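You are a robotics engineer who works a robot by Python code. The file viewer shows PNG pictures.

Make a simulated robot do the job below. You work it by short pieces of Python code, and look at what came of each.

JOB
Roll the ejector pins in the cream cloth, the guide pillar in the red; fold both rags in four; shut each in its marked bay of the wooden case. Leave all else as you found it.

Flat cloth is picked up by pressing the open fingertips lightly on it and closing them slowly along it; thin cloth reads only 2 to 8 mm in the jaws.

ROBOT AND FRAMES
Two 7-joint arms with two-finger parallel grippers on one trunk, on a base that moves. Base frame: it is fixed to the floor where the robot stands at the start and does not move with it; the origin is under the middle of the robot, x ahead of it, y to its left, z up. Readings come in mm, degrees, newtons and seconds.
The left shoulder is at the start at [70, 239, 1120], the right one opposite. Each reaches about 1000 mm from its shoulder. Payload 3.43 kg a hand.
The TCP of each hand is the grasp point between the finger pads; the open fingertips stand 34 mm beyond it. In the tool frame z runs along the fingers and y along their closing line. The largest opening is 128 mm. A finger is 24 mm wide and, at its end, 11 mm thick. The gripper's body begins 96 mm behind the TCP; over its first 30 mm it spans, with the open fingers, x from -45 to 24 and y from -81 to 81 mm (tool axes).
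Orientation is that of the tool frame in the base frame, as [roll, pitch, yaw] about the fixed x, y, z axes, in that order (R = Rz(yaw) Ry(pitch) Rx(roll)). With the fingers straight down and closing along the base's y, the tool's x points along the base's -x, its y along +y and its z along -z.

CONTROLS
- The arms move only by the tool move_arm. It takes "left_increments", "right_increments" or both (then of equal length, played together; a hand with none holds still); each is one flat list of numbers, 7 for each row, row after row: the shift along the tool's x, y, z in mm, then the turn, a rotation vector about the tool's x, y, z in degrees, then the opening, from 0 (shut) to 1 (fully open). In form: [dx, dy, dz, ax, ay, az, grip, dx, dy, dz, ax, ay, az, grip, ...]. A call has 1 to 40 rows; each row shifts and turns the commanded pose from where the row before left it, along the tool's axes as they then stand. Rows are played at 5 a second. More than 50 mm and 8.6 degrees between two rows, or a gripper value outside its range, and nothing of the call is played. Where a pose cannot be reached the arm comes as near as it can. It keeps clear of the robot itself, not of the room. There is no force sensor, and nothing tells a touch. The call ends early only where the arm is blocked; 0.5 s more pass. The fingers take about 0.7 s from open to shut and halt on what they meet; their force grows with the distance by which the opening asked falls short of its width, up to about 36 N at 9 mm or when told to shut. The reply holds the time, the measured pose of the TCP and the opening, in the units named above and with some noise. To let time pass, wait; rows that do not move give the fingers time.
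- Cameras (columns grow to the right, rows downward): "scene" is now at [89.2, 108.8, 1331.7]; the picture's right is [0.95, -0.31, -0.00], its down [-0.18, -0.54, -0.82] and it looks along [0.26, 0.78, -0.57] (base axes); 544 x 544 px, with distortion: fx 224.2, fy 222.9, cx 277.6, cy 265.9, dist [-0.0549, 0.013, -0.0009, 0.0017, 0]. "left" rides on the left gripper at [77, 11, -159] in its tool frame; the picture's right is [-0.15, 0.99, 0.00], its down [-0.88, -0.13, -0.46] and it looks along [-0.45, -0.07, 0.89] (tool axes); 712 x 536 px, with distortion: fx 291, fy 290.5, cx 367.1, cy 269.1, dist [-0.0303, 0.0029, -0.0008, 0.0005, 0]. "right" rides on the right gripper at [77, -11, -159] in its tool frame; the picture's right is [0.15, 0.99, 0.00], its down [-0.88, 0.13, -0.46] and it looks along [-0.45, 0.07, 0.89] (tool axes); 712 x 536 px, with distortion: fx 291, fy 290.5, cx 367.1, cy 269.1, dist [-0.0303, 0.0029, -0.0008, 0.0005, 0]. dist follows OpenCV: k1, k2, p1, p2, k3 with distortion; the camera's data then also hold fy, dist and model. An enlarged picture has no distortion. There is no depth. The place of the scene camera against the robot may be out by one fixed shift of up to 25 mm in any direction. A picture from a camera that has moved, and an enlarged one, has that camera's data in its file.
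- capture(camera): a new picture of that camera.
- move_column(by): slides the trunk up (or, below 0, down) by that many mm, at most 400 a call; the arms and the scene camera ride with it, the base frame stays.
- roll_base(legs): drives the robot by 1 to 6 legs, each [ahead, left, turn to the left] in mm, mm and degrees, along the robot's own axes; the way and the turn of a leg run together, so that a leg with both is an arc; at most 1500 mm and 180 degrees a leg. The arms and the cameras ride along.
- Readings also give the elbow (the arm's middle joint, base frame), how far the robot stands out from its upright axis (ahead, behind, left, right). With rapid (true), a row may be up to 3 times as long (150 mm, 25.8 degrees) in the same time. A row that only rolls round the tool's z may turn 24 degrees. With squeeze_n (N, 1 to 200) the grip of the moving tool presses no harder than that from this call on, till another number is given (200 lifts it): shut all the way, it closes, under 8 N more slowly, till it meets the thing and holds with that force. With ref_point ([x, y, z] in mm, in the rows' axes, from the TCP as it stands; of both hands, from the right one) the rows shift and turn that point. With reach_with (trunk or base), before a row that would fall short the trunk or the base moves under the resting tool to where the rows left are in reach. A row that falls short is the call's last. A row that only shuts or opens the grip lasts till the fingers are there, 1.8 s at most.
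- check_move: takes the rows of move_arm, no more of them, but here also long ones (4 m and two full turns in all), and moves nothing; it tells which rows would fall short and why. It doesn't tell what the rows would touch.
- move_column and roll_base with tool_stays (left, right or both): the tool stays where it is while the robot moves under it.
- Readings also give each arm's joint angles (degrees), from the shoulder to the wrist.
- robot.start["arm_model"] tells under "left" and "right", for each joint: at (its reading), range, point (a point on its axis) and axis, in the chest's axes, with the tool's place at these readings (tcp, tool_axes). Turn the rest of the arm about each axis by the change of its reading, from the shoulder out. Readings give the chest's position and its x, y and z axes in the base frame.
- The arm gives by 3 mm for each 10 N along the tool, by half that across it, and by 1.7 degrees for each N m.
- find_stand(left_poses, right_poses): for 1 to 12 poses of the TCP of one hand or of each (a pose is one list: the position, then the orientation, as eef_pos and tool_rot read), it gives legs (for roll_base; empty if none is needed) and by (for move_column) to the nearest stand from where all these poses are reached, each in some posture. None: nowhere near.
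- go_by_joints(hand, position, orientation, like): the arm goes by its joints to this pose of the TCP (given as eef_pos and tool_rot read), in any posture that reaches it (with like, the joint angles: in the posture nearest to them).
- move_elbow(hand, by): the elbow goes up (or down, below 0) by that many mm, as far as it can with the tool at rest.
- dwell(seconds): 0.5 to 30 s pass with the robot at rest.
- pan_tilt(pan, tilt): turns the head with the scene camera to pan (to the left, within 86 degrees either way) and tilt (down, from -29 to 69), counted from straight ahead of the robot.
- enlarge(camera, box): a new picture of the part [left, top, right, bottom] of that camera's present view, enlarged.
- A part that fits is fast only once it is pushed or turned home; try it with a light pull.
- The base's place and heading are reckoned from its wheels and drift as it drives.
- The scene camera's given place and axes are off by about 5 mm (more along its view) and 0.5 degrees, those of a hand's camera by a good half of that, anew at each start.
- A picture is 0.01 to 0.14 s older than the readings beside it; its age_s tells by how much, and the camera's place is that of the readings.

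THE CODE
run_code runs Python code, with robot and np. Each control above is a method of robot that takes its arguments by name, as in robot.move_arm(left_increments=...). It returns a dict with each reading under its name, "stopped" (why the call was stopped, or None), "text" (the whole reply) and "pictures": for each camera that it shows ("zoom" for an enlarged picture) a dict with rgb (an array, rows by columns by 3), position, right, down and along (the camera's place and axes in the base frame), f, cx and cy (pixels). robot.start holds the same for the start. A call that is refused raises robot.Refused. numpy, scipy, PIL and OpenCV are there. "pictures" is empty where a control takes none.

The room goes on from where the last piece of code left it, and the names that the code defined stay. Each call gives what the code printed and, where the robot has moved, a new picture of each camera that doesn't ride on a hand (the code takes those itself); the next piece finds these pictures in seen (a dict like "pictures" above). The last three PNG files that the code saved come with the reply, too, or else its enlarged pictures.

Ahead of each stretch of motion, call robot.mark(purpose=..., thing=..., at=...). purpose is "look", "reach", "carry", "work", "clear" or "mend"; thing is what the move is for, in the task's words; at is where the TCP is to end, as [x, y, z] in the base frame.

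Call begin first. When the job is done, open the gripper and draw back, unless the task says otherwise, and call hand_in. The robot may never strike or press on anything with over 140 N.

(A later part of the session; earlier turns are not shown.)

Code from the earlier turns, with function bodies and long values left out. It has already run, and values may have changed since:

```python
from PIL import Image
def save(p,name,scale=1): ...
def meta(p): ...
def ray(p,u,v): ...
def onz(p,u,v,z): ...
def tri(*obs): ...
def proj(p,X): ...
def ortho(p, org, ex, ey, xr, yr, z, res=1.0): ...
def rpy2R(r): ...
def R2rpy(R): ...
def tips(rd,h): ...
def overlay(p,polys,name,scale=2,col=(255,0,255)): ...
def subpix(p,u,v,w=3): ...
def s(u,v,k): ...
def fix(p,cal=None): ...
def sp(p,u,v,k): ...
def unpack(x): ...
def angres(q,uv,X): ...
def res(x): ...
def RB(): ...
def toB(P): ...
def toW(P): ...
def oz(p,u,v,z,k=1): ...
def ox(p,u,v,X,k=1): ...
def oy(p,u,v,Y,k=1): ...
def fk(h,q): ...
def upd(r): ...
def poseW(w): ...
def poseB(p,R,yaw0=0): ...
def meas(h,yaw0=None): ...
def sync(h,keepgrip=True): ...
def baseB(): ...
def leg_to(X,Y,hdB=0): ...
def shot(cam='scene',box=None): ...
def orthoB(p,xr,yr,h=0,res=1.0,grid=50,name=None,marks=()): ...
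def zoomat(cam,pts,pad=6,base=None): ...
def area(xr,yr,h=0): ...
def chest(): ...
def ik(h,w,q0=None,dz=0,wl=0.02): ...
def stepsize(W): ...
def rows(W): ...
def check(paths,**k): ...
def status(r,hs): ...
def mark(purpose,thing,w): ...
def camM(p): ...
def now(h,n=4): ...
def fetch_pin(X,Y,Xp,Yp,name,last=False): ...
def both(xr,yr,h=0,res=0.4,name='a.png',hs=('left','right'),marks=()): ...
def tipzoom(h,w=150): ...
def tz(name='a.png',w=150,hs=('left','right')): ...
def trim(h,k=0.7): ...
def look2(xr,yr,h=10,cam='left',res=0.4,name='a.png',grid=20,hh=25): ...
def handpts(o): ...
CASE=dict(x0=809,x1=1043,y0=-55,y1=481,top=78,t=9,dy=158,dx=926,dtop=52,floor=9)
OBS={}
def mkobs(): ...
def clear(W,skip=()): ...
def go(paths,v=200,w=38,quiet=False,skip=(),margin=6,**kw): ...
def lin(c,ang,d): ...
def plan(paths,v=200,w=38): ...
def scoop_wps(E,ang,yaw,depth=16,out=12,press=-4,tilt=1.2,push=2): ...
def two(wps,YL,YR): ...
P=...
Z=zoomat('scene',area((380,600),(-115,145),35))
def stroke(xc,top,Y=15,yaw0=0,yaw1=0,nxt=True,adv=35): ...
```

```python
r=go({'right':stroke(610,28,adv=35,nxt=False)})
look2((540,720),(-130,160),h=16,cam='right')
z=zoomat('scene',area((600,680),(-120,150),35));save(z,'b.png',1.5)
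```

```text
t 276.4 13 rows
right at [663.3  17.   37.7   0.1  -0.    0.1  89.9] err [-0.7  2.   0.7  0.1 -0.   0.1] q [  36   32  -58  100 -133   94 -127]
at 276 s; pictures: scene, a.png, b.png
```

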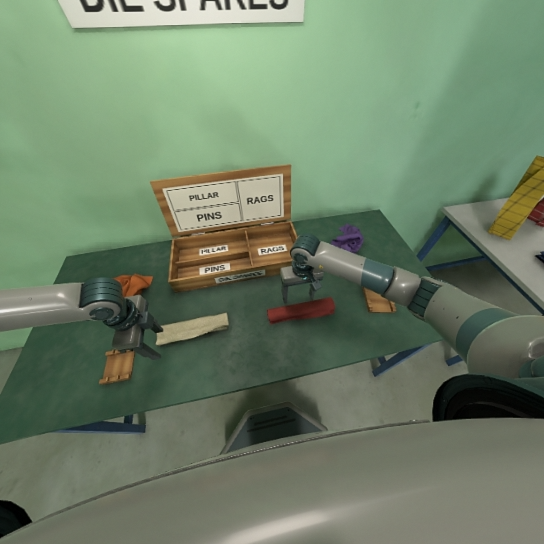

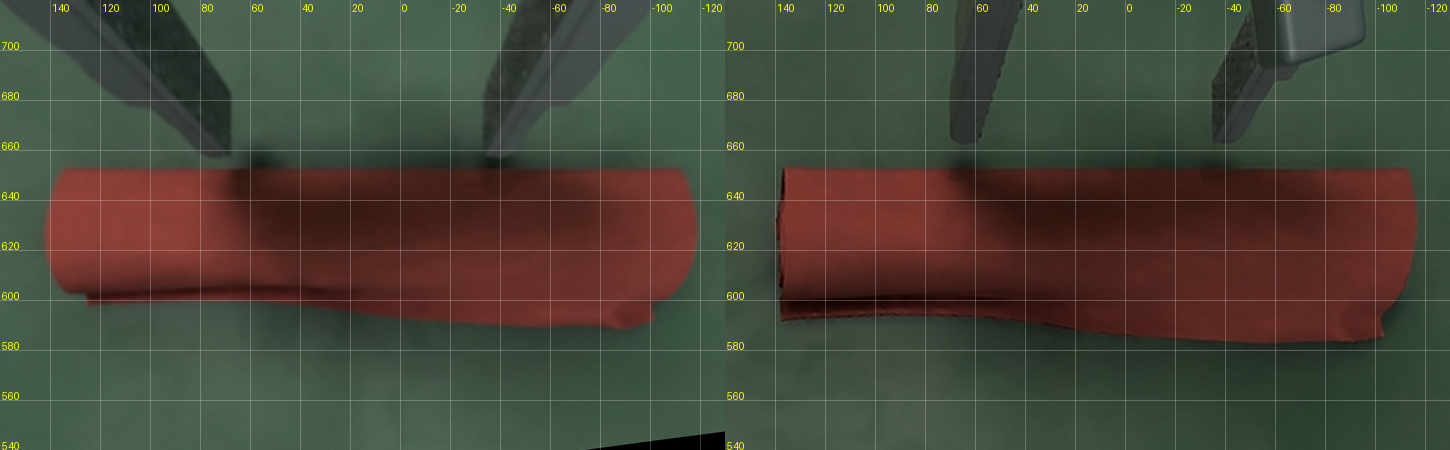

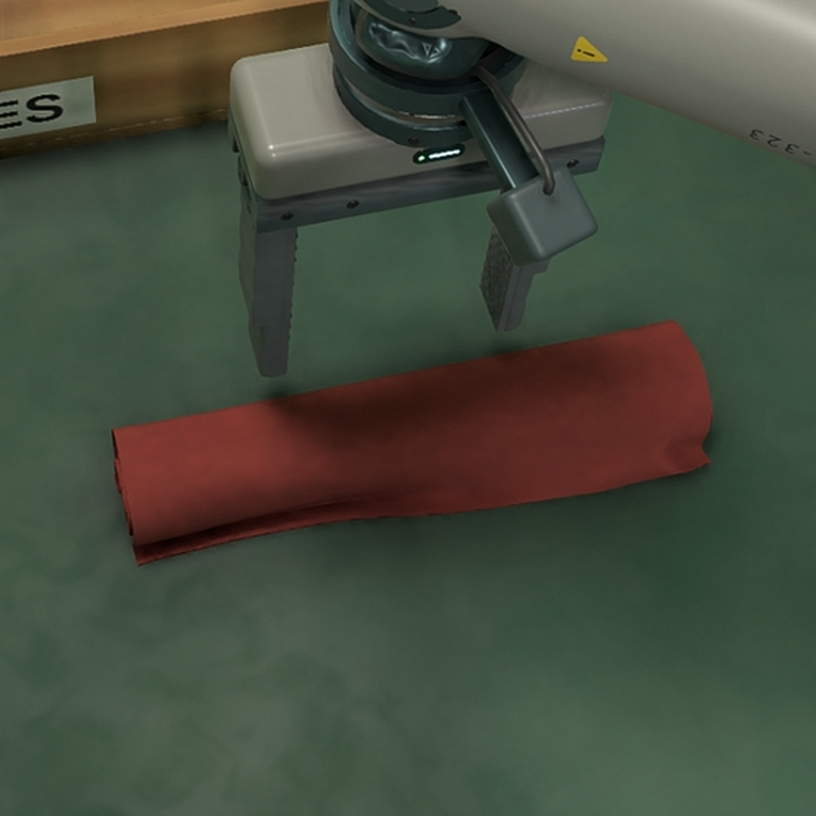

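```python
Zc=zoomat('scene',area((805,1045),(-60,485),80));save(Zc,'a.png',2)
Image.fromarray(np.vstack([np.array(orthoB(Zc,(780,1080),(-80,510),hh,0.5,grid=20)) for hh in (77,8)])).save('b.png')
```

```text
at 276 s; pictures: a.png, b.png
```

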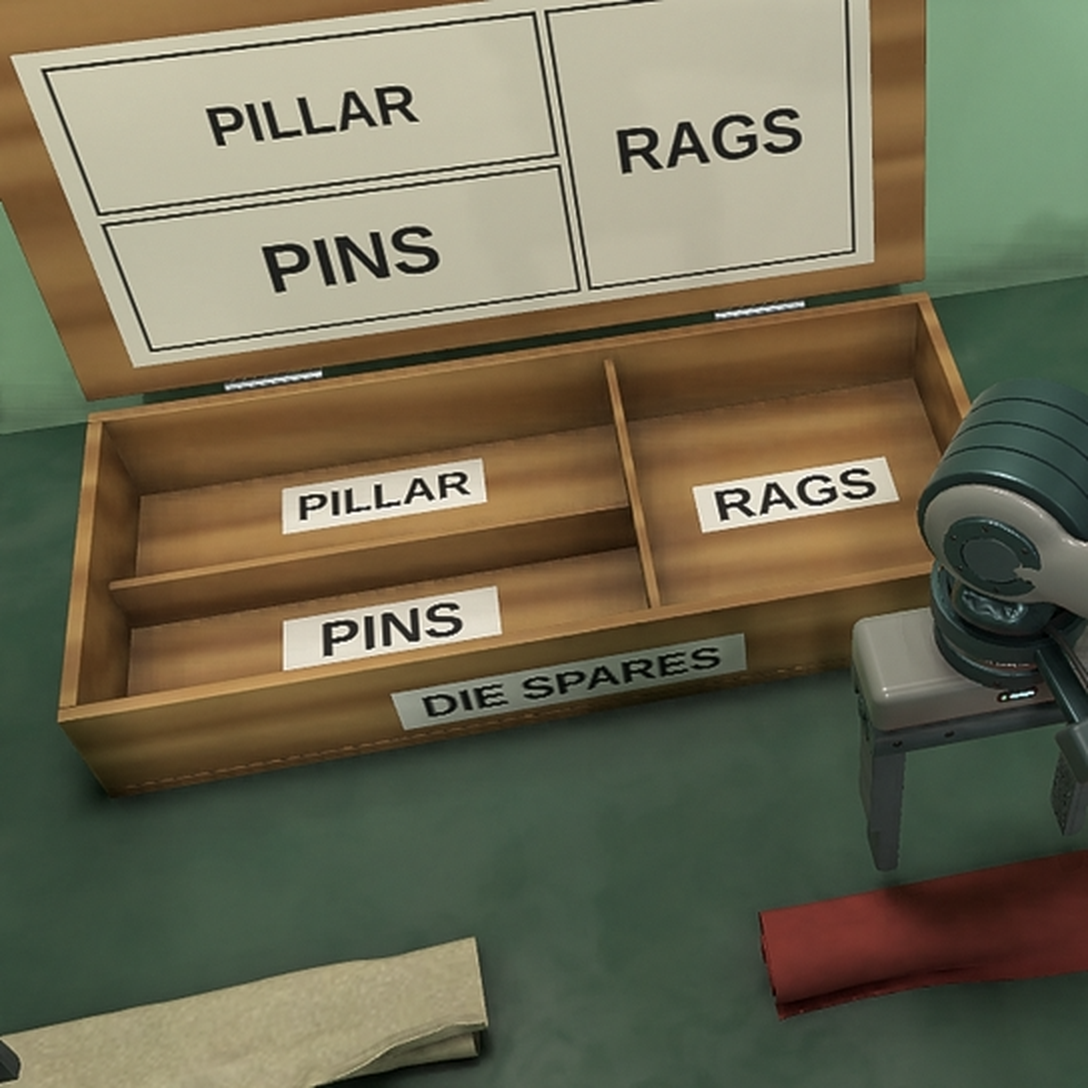

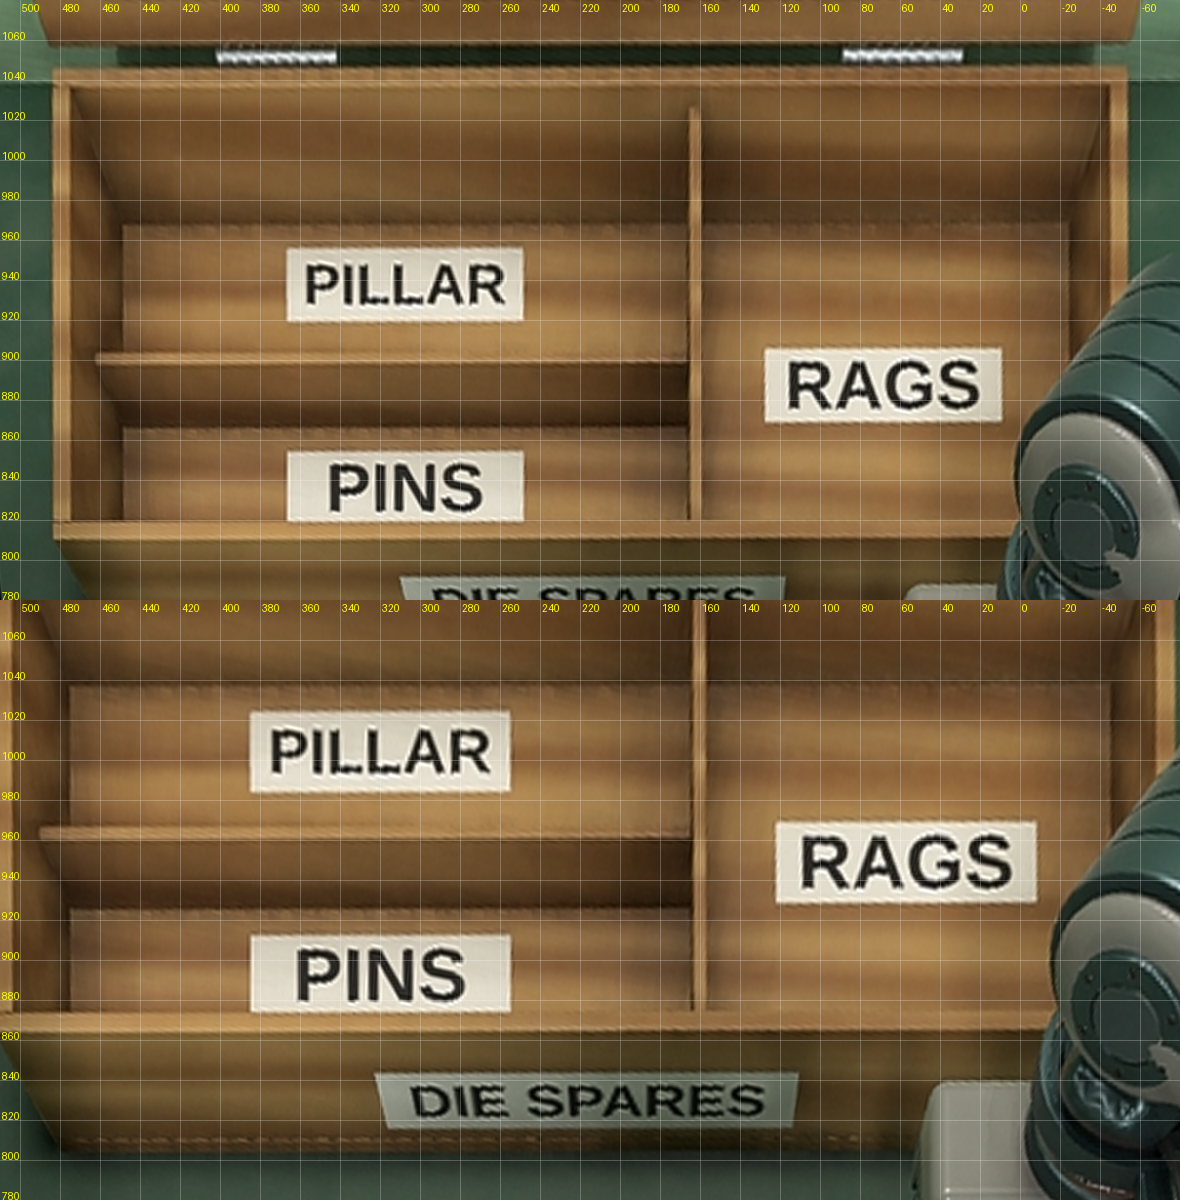

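```python
CASE.update(x0=810,x1=1046,y0=-53,y1=483,top=78,t=8,dy=162.5,dx=928.5,dtop=48,floor=8);mkobs()
OBS['div']=((810,159.5,0),(1046,165.5,67));OBS['ldiv']=((925.5,162,0),(931.5,483,48));OBS['prack']=((495,605,0),(600,700,32))
mark("reach","red roll with the pillar",(626,15,0,-90,0,0))
r=upd(robot.move_column(by=-120,tool_stays='both'));print(r['stopped']);status(r,['left','right'])
P={'right':[(640,-90,100,-40,0,0,80),(600,-230,120,-90,0,0,76)],'left':[(590,300,110,-90,0,0,76),(624,15,55,-90,0,0,78)]}
C=[(626,15,0,-90,0,0,30),(640,40,110,-90,3,0,30),(850,250,130,-90,18,0,30),(975,320,85,-90,24,0,30),(992,320,17,-90,24,0,30)]
rr=check({'left':P['left']+C,'right':P['right']+[P['right'][-1]]*len(C)})
print({k:round(float(d),1) for k,d in clear(np.array(C+[(992,320,17,-90,24,0,46)],float)).items() if d<30})
```

```text
None
left at [560.6 482.  108.5 -90.2  -0.   -0.2  70.2] err [ 0.6  2.  -1.5 -0.2 -0.  -0.2] q [  89   59 -109  134   76  -76  -13]
right at [663.7  16.6  39.5   0.1  -0.    0.1  89.9] err [-0.3  1.6  2.5  0.1 -0.   0.1] q [  43   33  -53  111 -124  108 -121]
35 rows: every row is in reach
{'back': 16.8, 'ldiv': 2.2, 'floor': -4.0}
at 279 s; pictures: scene
```

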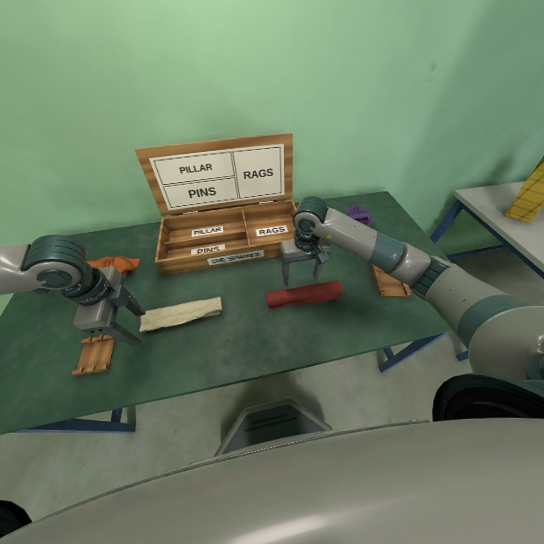

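```python
r=upd(robot.roll_base(legs=[[90,0,0]],tool_stays='both'));print(r['stopped'],baseB());status(r,['left','right'])
sync('left');sync('right')
C=[(626,15,0,-90,0,0,30),(640,40,110,-90,3,0,30),(850,250,130,-90,10,0,30),(975,320,85,-90,12,0,30),(988,320,14,-90,12,0,30)]
rr=check({'left':P['left']+C,'right':P['right']+[P['right'][-1]]*len(C)})
print({k:round(float(d),1) for k,d in clear(np.array(C+[(988,320,16,-90,12,0,46)],float)).items() if d<30})
if 'every row' in rr['text']:
    r=go(P)
    look2((540,720),(-130,160),h=16,cam='left')
```

```text
None [190.4 205.8  -0.1]
left at [559.7 481.3 109.3 -90.2  -0.   -0.3  70.2] err [-0.3  1.3 -0.7 -0.2 -0.  -0.3] q [  88   62 -109  144   72  -78   -6]
right at [662.1  15.4  37.3   0.1  -0.    0.1  89.9] err [-1.9  0.4  0.3  0.1 -0.   0.1] q [  39   36  -53  121 -124  110 -114]
35 rows: every row is in reach
{'back': 16.5, 'ldiv': 8.9, 'floor': 1.0, 'lid0': 24.2, 'lid1': 8.8, 'lid2': 16.3}
t 284.9 15 rows
right at [ 601.4 -230.4  119.7  -89.8   -0.2    0.1   76.6] err [ 1.4 -0.4 -0.3  0.2 -0.2  0.1] q [  38   78  -47  129 -103   90  -43]
left at [625.   13.9  54.4 -90.2   0.    0.1  78. ] err [ 1.  -1.1 -0.6 -0.2  0.   0.1] q [  78   -8 -101   93   77  -82   14]
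at 285 s; pictures: scene, a.png
```

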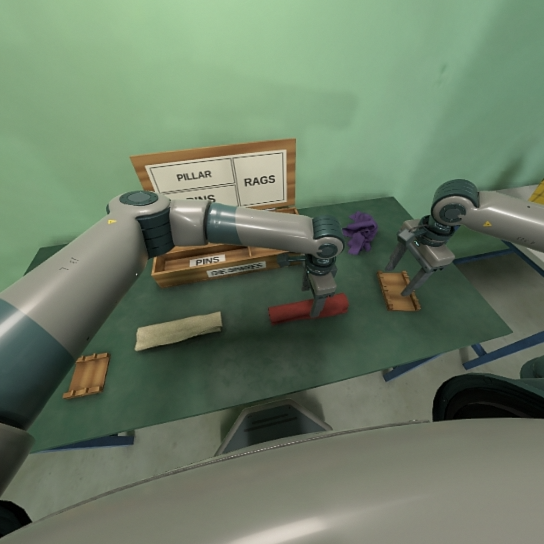

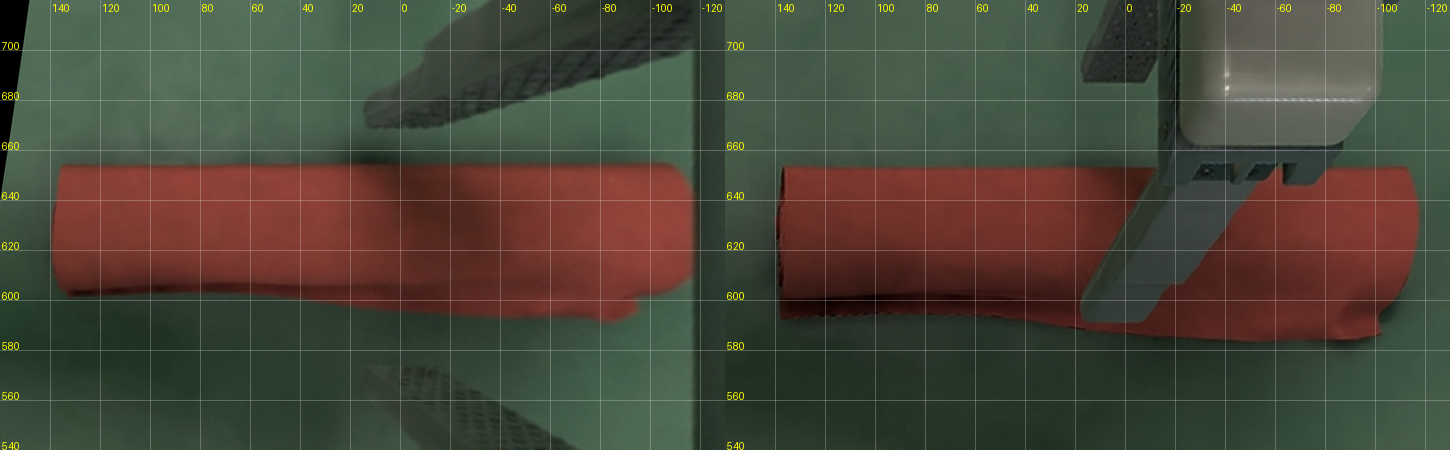

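```python
r=go({'left':[(623,16,20,-90,0,0,78,80),(623,16,-0.5,-90,0,0,78,40),(627,16,-0.5,-90,0,0,32,-1.0),(627,16,-0.5,-90,0,0,0,-0.2),(627,16,-0.5,-90,0,0,0,-0.4)]})
mark("carry","red roll with the pillar",(988,320,14,-90,12,0))
r=go({'left':[(627,16,25,-90,0,0,0,40)]})
z=zoomat('scene',area((590,680),(-120,150),60));save(z,'b.png',1.5)
tz('a.png',260,hs=('left',))
```

```text
t 288.5 13 rows
left at [627.5  15.4  -2.1 -89.9  -0.3   0.1  29.4] err [ 0.5 -0.6 -1.6  0.1 -0.3  0.1] q [  74   -8 -105   89   74  -78   11]
t 289.7 3 rows
left at [628.5  15.1  24.3 -89.9  -0.3   0.2  29.2] err [ 1.5 -0.9 -0.7  0.1 -0.3  0.2] q [  76   -8 -103   91   75  -80   12]
at 290 s; pictures: scene, b.png, a.png
```

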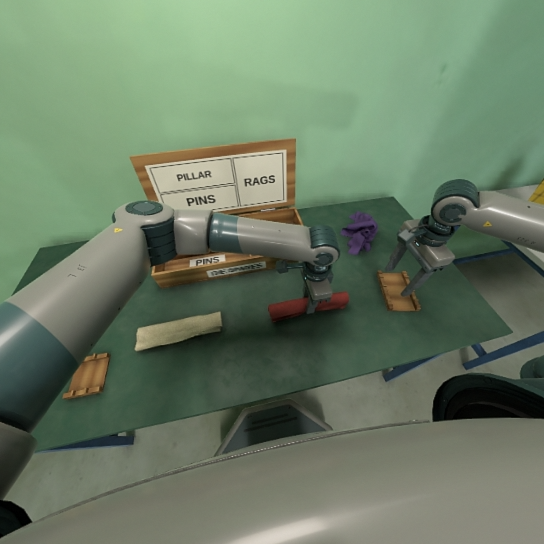

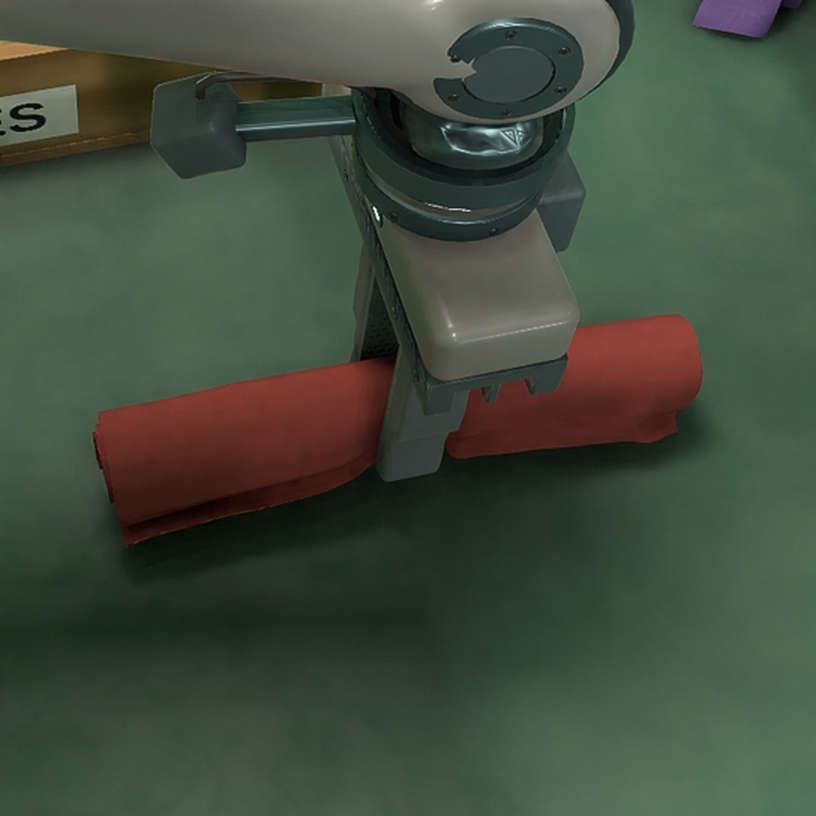

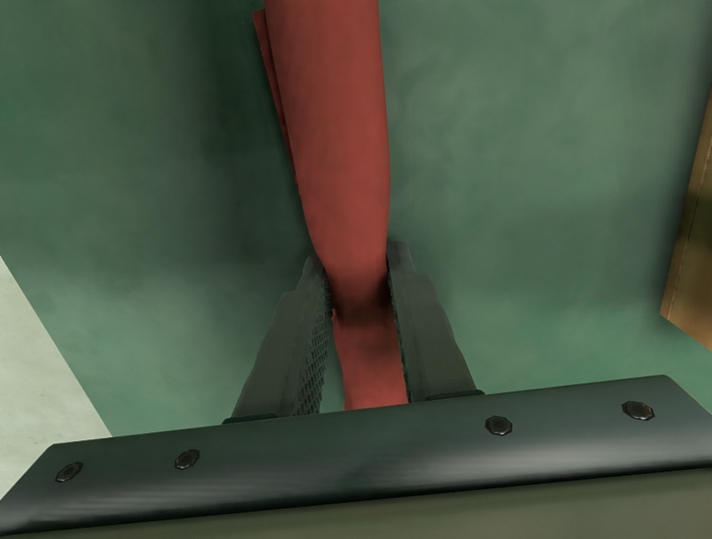

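```python
r=go({'left':[(700,120,50,-90,2,0,0,130),(750,300,85,-90,4,0,0,130)]})
z1=tipzoom('left',260)
assert r['left_opening']>28.3
r=go({'left':[(800,322,105,-90,7,0,0,130),(900,322,100,-90,11,0,0,140),(978,322,72,-90,14,0,0,120),(986,322,40,-90,14,0,0,70)]})
Image.fromarray(np.hstack([z1['rgb'],tipzoom('left',300)['rgb']])).save('a.png')
z=zoomat('scene',area((920,1045),(160,480),70));save(z,'b.png',1.5)
```

```text
t 292.9 12 rows
left at [749.3 300.   85.4 -90.    3.8   0.4  29.2] err [-0.7 -0.   0.4 -0.  -0.2  0.4] q [  86   29 -104  109   77  -76   -7]
t 296.0 10 rows
left at [985.1 322.4  38.9 -90.1  13.9   0.2  29.2] err [-0.9  0.4 -1.1 -0.1 -0.1  0.2] q [  81   18 -102   63   77  -64  -39]
at 296 s; pictures: scene, a.png, b.png
```

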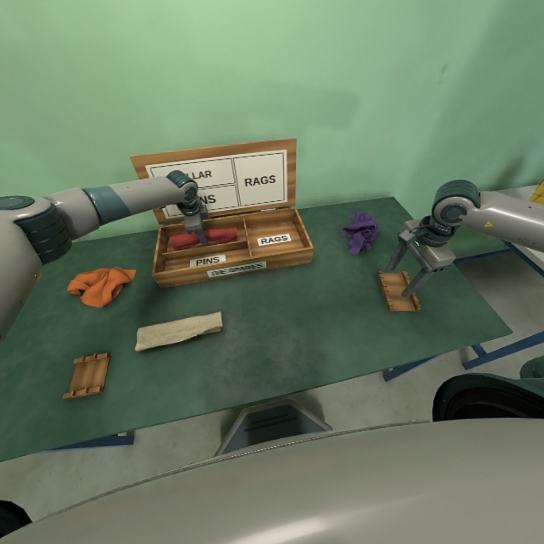

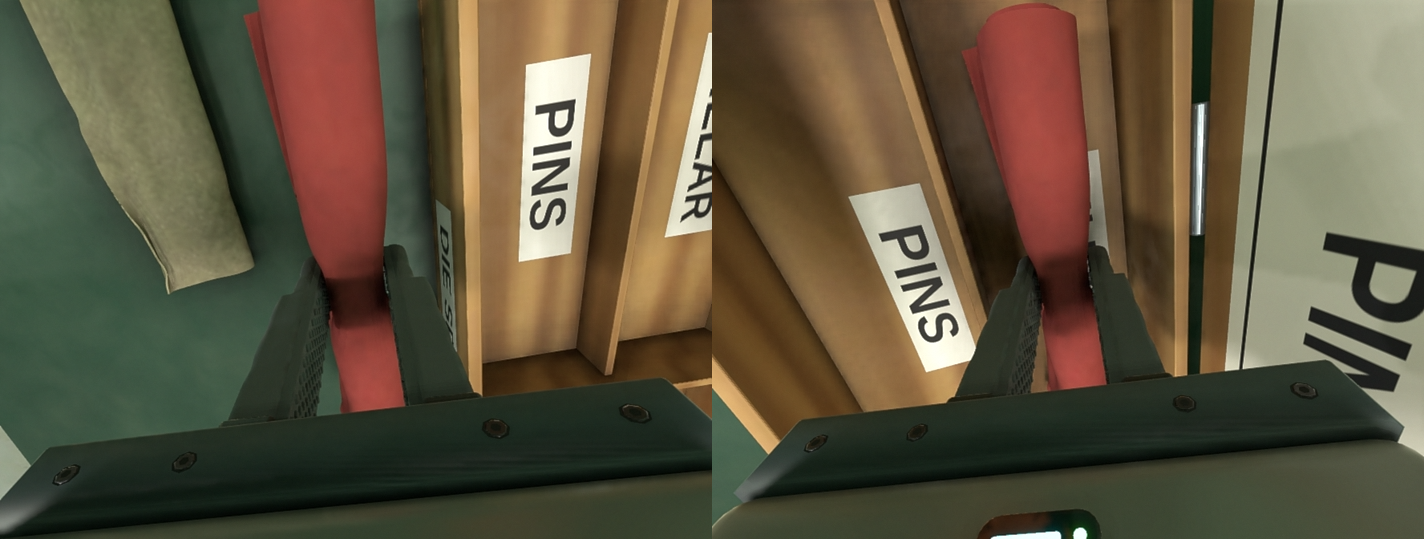

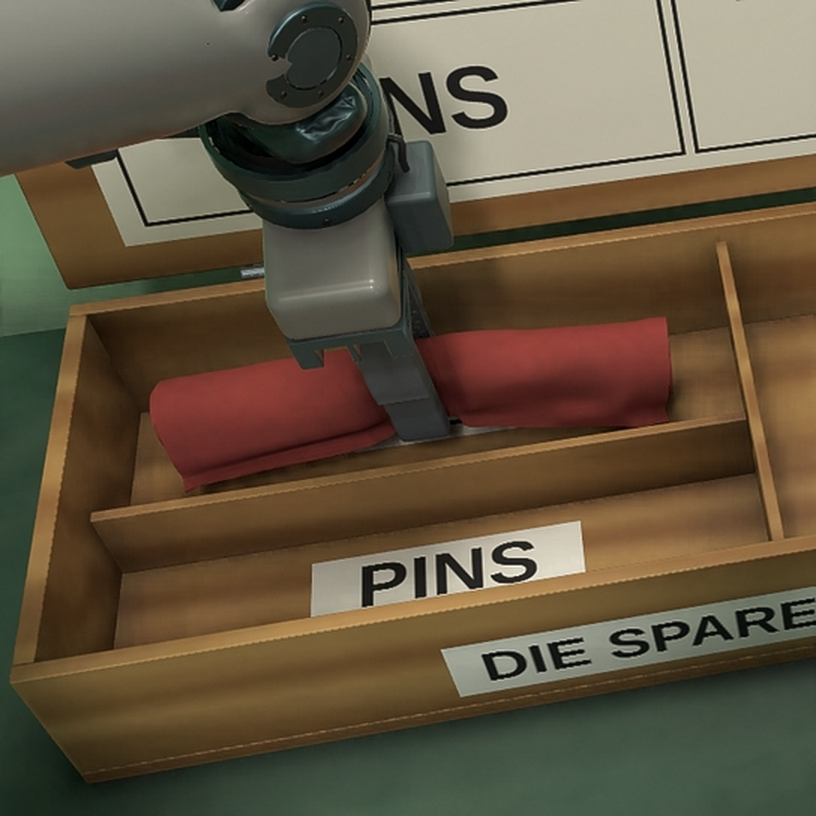

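```python
r=go({'left':[(990,322,24,-90,14,0,0,50),(986,322,14,-90,13,0,0,25)]},skip=('floor',))
mark("clear","red roll",(960,330,110,-90,14,0))
r=go({'left':[(988,322,14.6,-90,13,0,36,-0.2),(990,322,16,-90,13,0,48,-0.4),(986,322,45,-90,14,0,52,70),(962,330,110,-90,15,0,56,130)]},skip=('floor',),margin=4)
z=zoomat('scene',area((920,1045),(160,480),70));save(z,'b.png',1.5)
tz('a.png',300,hs=('left',))
```

```text
t 297.2 4 rows
left at [985.  324.   13.7 -90.   12.9  -0.   29.2] err [-1.   2.  -0.3  0.  -0.1 -0. ] q [  78   16 -101   59   77  -63  -41]
t 299.4 8 rows
left at [962.3 330.  110.9 -90.1  14.8   0.2  56.2] err [ 0.3  0.   0.9 -0.1 -0.2  0.2] q [  86   23 -100   76   77  -69  -33]
at 299 s; pictures: scene, b.png, a.png
```

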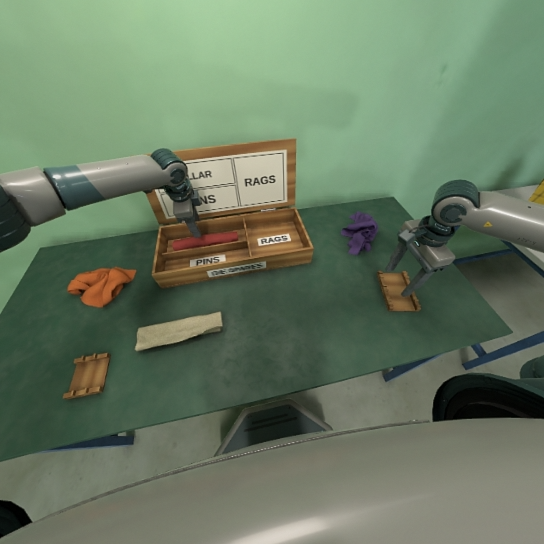

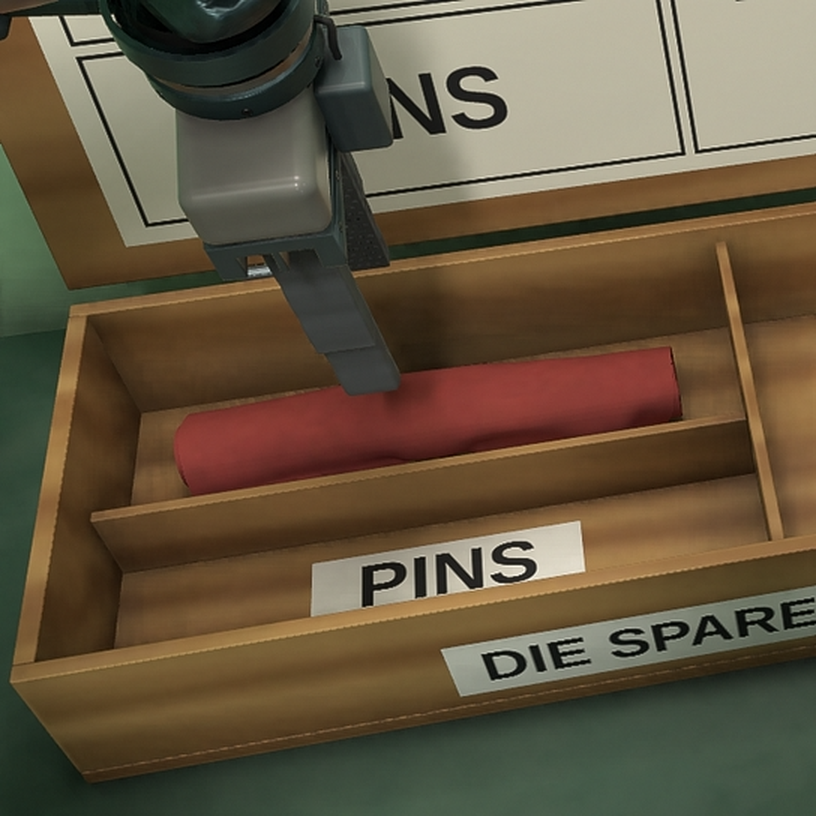

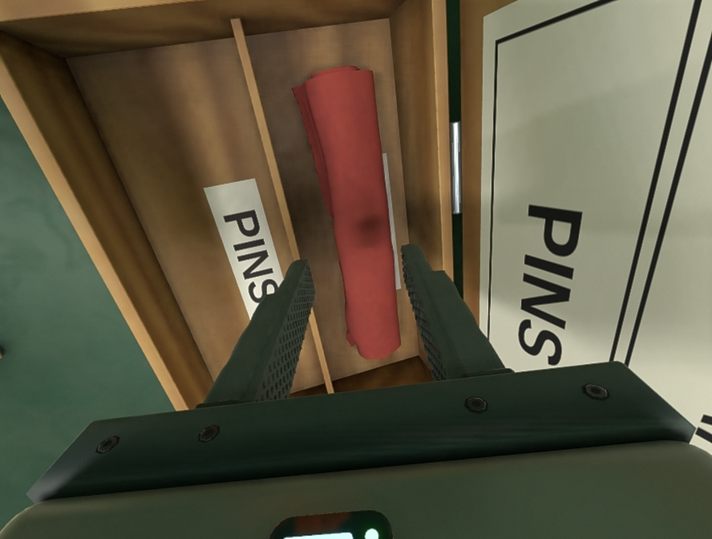

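```python
mark("reach","cream roll with the pins",(633,517,0,-90,0,0))
P={'left':[(820,440,125,-90,8,0,70),(680,512,75,-90,0,0,86),(633,517,40,-90,0,0,86,120)],'right':[(620,0,115,-90,0,0,80),(636,250,70,-90,0,0,84),(639,301,40,-90,0,0,84,120)]}
rr=check(P)
if 'every row' in rr['text']:
    r=go(P)
    both((570,700),(260,570),12,0.35)
```

```text
15 rows: every row is in reach
t 303.7 15 rows
left at [634.9 516.6  38.7 -90.   -0.2   0.   85.8] err [ 1.9 -0.4 -1.3  0.  -0.2  0. ] q [  81   61 -110  126   69  -71  -20]
right at [638.2 303.6  41.2 -90.    0.   -0.1  84.3] err [-0.8  2.6  1.2  0.   0.  -0.1] q [  63    4  -87  103 -116   97    6]
at 304 s; pictures: scene, a.png
```

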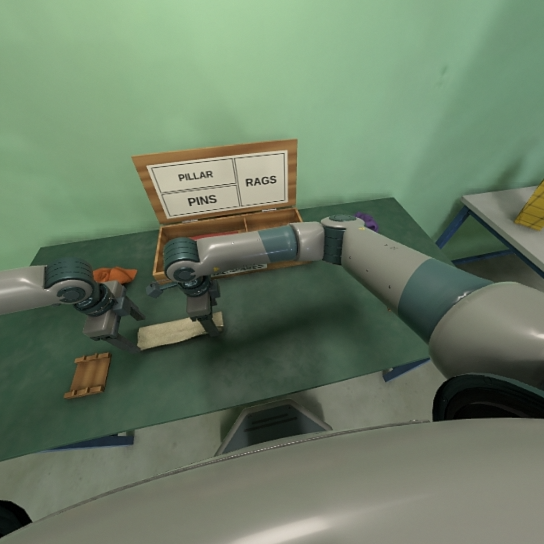

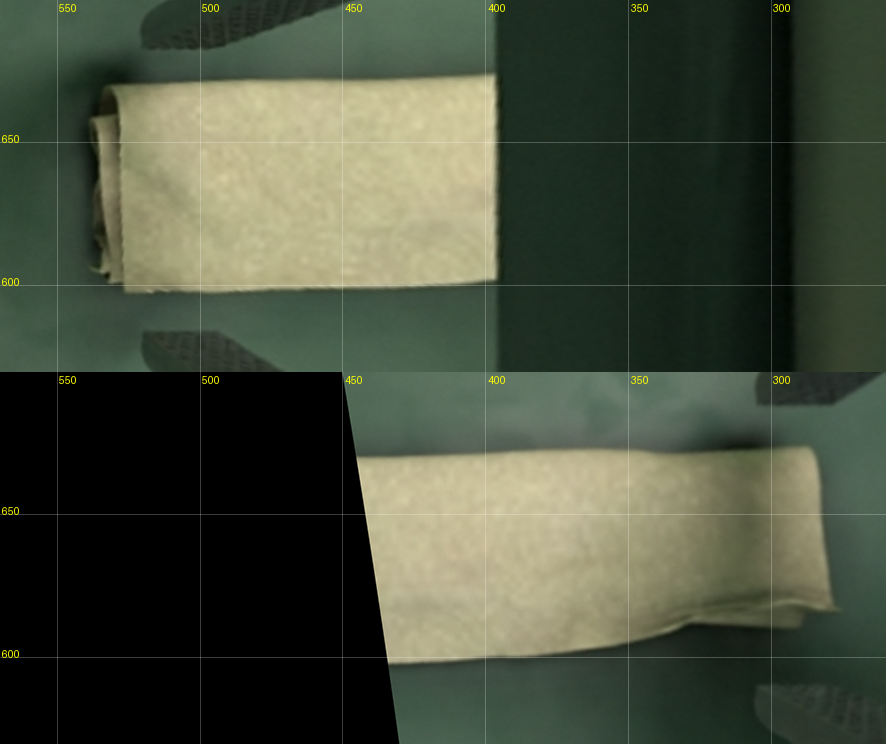

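```python
trim('left',0.5);trim('right',0.5)
r=go({'left':[(633,517,15,-90,0,0,86,80),(633,517,-1.5,-90,0,0,86,35)],'right':[(641,303,15,-90,0,0,80,80),(641,303,-1.5,-90,0,0,80,35)]},quiet=True)
mark("work","cream roll: pinch both ends",(635,515,0,-90,0,0))
r=go({'left':[(634,516,-1.5,-90,0,0,40,-1.0),(636,513,-1,-90,0,0,0,-1.0),(636,513,0,-90,0,0,0,-0.4)],'right':[(640,304,-1.5,-90,0,0,38,-1.0),(639,307,-1,-90,0,0,0,-1.0),(639,307,0,-90,0,0,0,-0.4)]})
print(r['left_opening'],r['right_opening'])
tz('a.png',150)
z=zoomat('scene',area((590,690),(280,545),50));save(z,'b.png',1.5)
```

```text
t 309.9 12 rows
left at [634.6 515.8   0.9 -90.    0.    0.3   8. ] err [-1.4  2.8  0.9  0.   0.   0.3] q [  77   59 -111  123   65  -68  -20]
right at [640.  306.   -0.4 -90.    0.   -0.2   5.4] err [ 1.  -1.  -0.4  0.   0.  -0.2] q [  61    3  -90   99 -119   93    4]
8.0 5.4
at 310 s; pictures: scene, a.png, b.png
```

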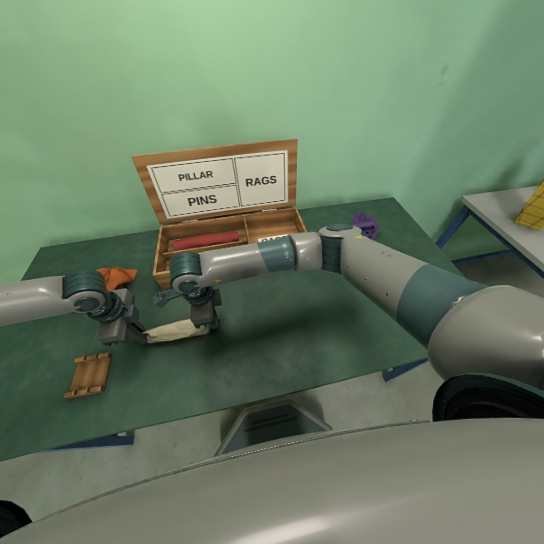

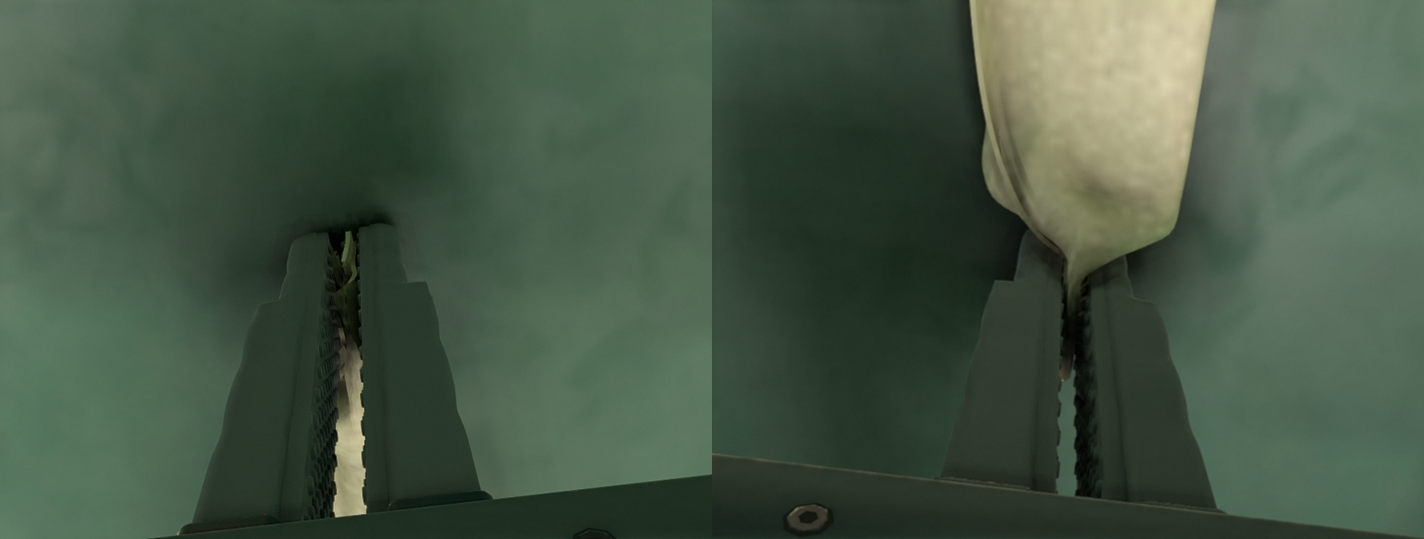

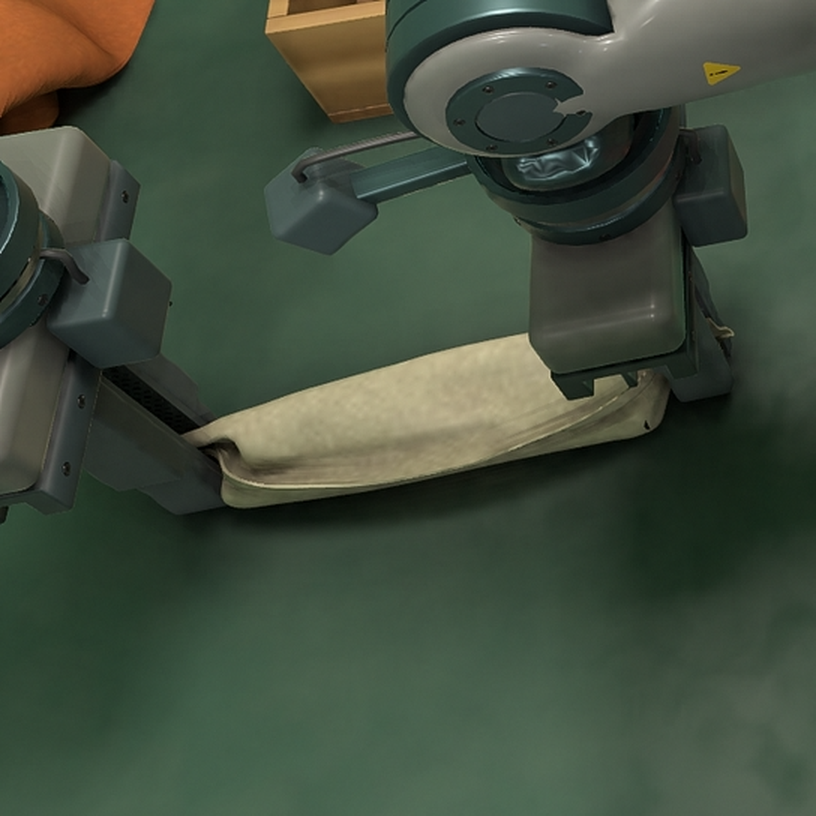

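```python
mark("carry","cream roll with the pins",(872,422,12,-90,0,0))
r=go({'left':[(637,511.5,25,-90,0,0,0,35)],'right':[(638,308.5,25,-90,0,0,0,35)]})
print(r['left_opening'],r['right_opening'])
tz('a.png',170)
z=zoomat('scene',area((590,690),(280,545),60));save(z,'b.png',1.5)
```

```text
t 311.2 4 rows
left at [635.3 513.3  24.7 -90.1  -0.1   0.3   7.4] err [-1.7  1.8 -0.3 -0.1 -0.1  0.3] q [  79   60 -109  125   68  -70  -20]
right at [639.6 307.7  23.6 -90.    0.1  -0.4   5.1] err [ 1.6 -0.8 -1.4  0.   0.1 -0.4] q [  62    3  -88  101 -117   95    6]
7.4 5.1
at 312 s; pictures: scene, a.png, b.png
```

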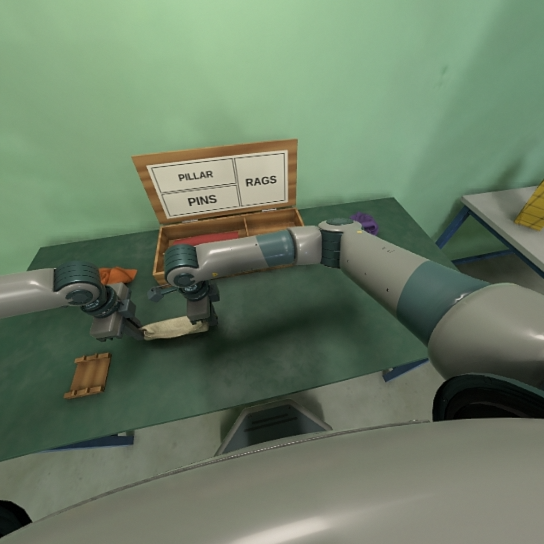

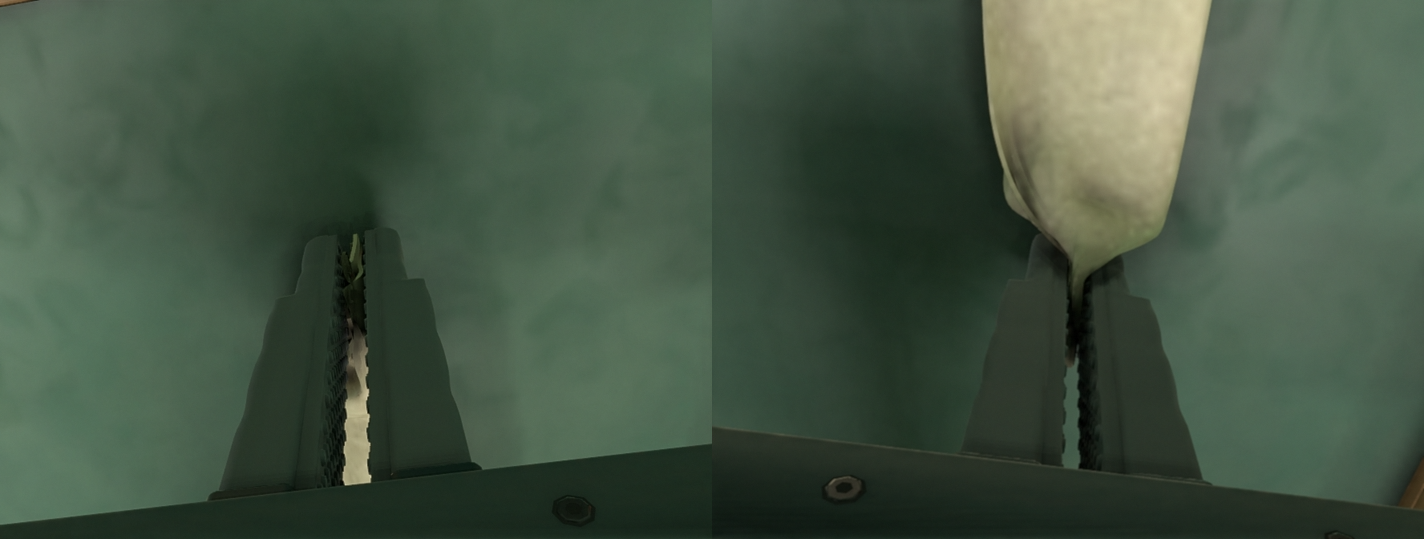

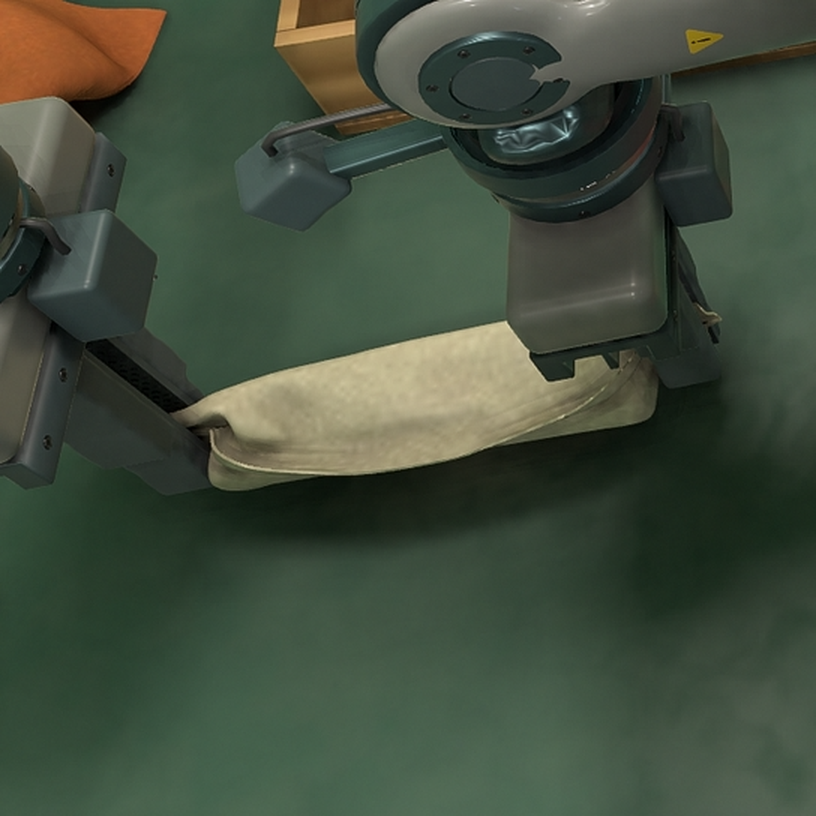

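```python
def pair(wps,L,R): return {'left':[(L[0]+w[0],L[1]+w[1],w[2],-90,w[3],0,w[4],w[5]) for w in wps],'right':[(R[0]+w[0],R[1]+w[1],w[2],-90,w[3],0,w[4],w[5]) for w in wps]}
r=go(pair([(700,-55,50,0,0,110),(752,-88,98,0,0,110)],(0,511.5),(0,308.5)))
print(r['left_opening'],r['right_opening'])
assert r['left_opening']>6 and r['right_opening']>4
r=go(pair([(825,-90,106,2,0,110),(870,-90,80,4,0,90),(873,-90,30,5,0,70)],(0,511.5),(0,308.5)))
print(r['left_opening'],r['right_opening'])
tz('a.png',260)
z=zoomat('scene',area((810,930),(160,480),70));save(z,'b.png',1.5)
```

```text
t 313.8 8 rows
left at [750.9 425.1  97.3 -90.1  -0.1   0.3   7.4] err [-1.1  1.6 -0.7 -0.1 -0.1  0.3] q [  87   44 -104  110   82  -76  -22]
right at [752.9 219.7  97.1 -90.    0.1  -0.5   5.1] err [ 0.9 -0.8 -0.9  0.   0.1 -0.5] q [  71   13  -82   96 -108   96  -10]
7.4 5.1
t 316.2 10 rows
left at [873.  424.4  30.1 -90.1   4.7   0.4   7.4] err [ 0.   2.9  0.1 -0.1 -0.3  0.4] q [  82   34 -104   85   80  -68  -36]
right at [874.  218.5  29.6 -90.1   4.8  -0.3   5.1] err [ 1.  -0.  -0.4 -0.1 -0.2 -0.3] q [  70    8  -84   70 -114   84  -27]
7.4 5.1
at 316 s; pictures: scene, a.png, b.png
```

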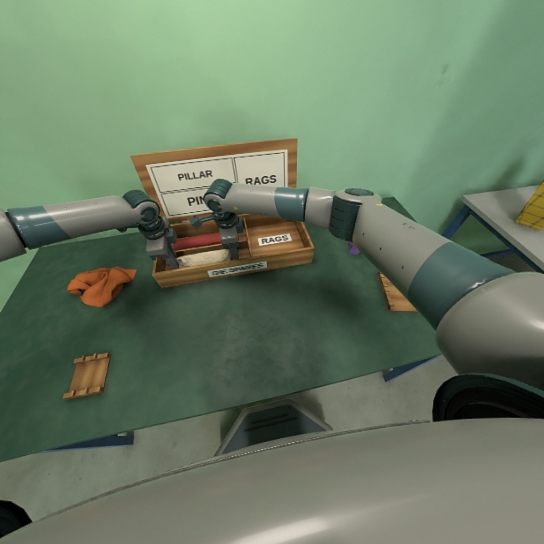

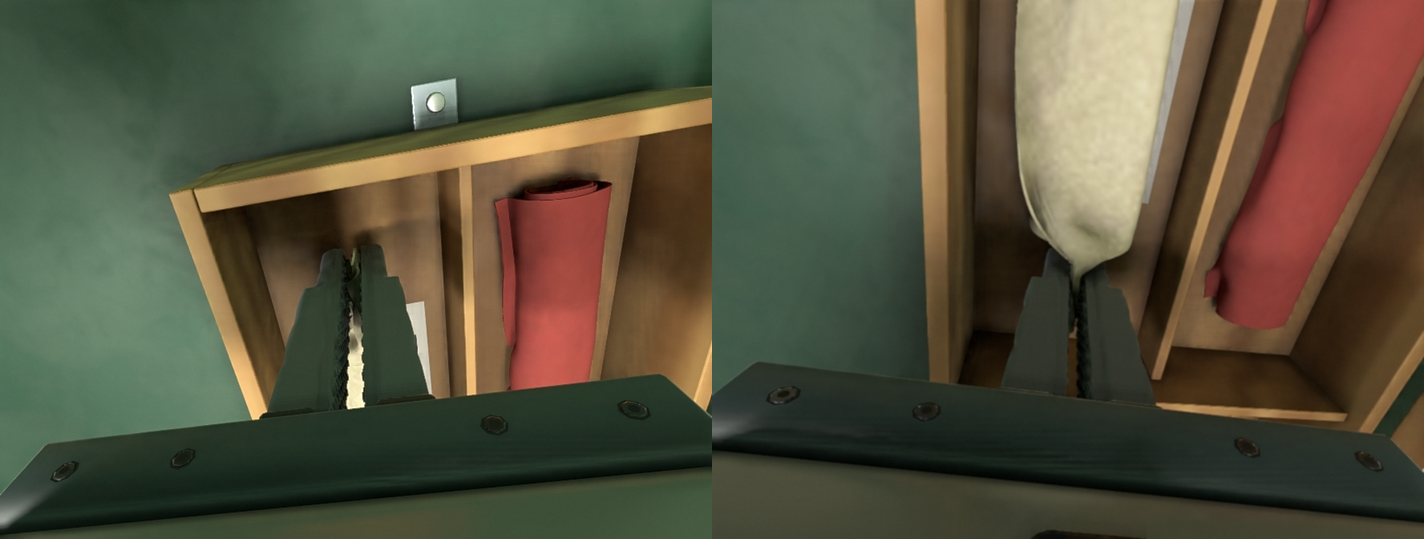

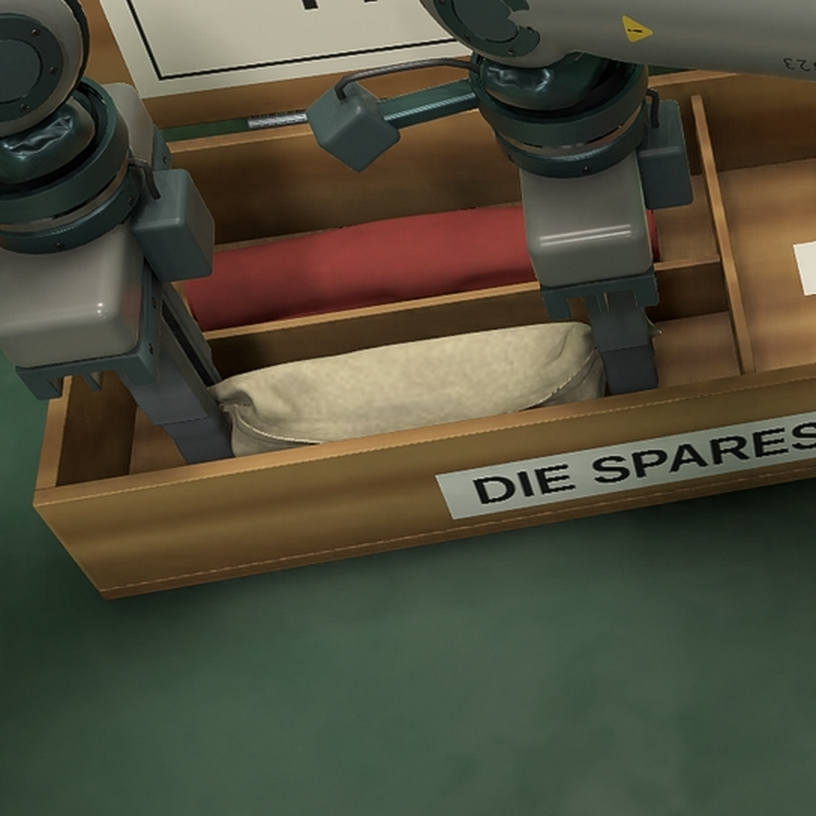

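```python
r=go(pair([(873,-90,11,4,0,35)],(0,511.5),(0,308.5)),skip=('floor',),quiet=True)
mark("clear","cream roll",(860,450,110,-90,0,0))
r=go({'left':[(873,422,12,-90,3,0,44,-0.8),(873,443,22,-90,2,0,50,50),(870,445,70,-90,2,0,50,100),(850,470,125,-90,2,0,50,140)],
      'right':[(873,218,12,-90,3,0,44,-0.8),(873,197,22,-90,2,0,50,50),(870,195,70,-90,2,0,50,100),(850,170,125,-90,2,0,50,140)]},skip=('floor',),margin=4)
z=zoomat('scene',area((810,930),(160,480),70));save(z,'b.png',1.5)
Image.fromarray(np.hstack([zoomat(c,area((820,1035),(170,470),30))['rgb'] for c in ('left','right')])).save('a.png')
```

```text
t 320.5 10 rows
left at [848.5 471.1 127.3 -90.2   2.    0.1  50.6] err [-1.5  1.1  2.3 -0.2  0.   0.1] q [  90   42 -102   93   87  -77  -39]
right at [849.9 168.9 126.1 -89.9   2.1  -0.1  50.3] err [-0.1 -1.1  1.1  0.1  0.1 -0.1] q [  75   16  -79   83 -107   94  -25]
at 321 s; pictures: scene, b.png, a.png
```

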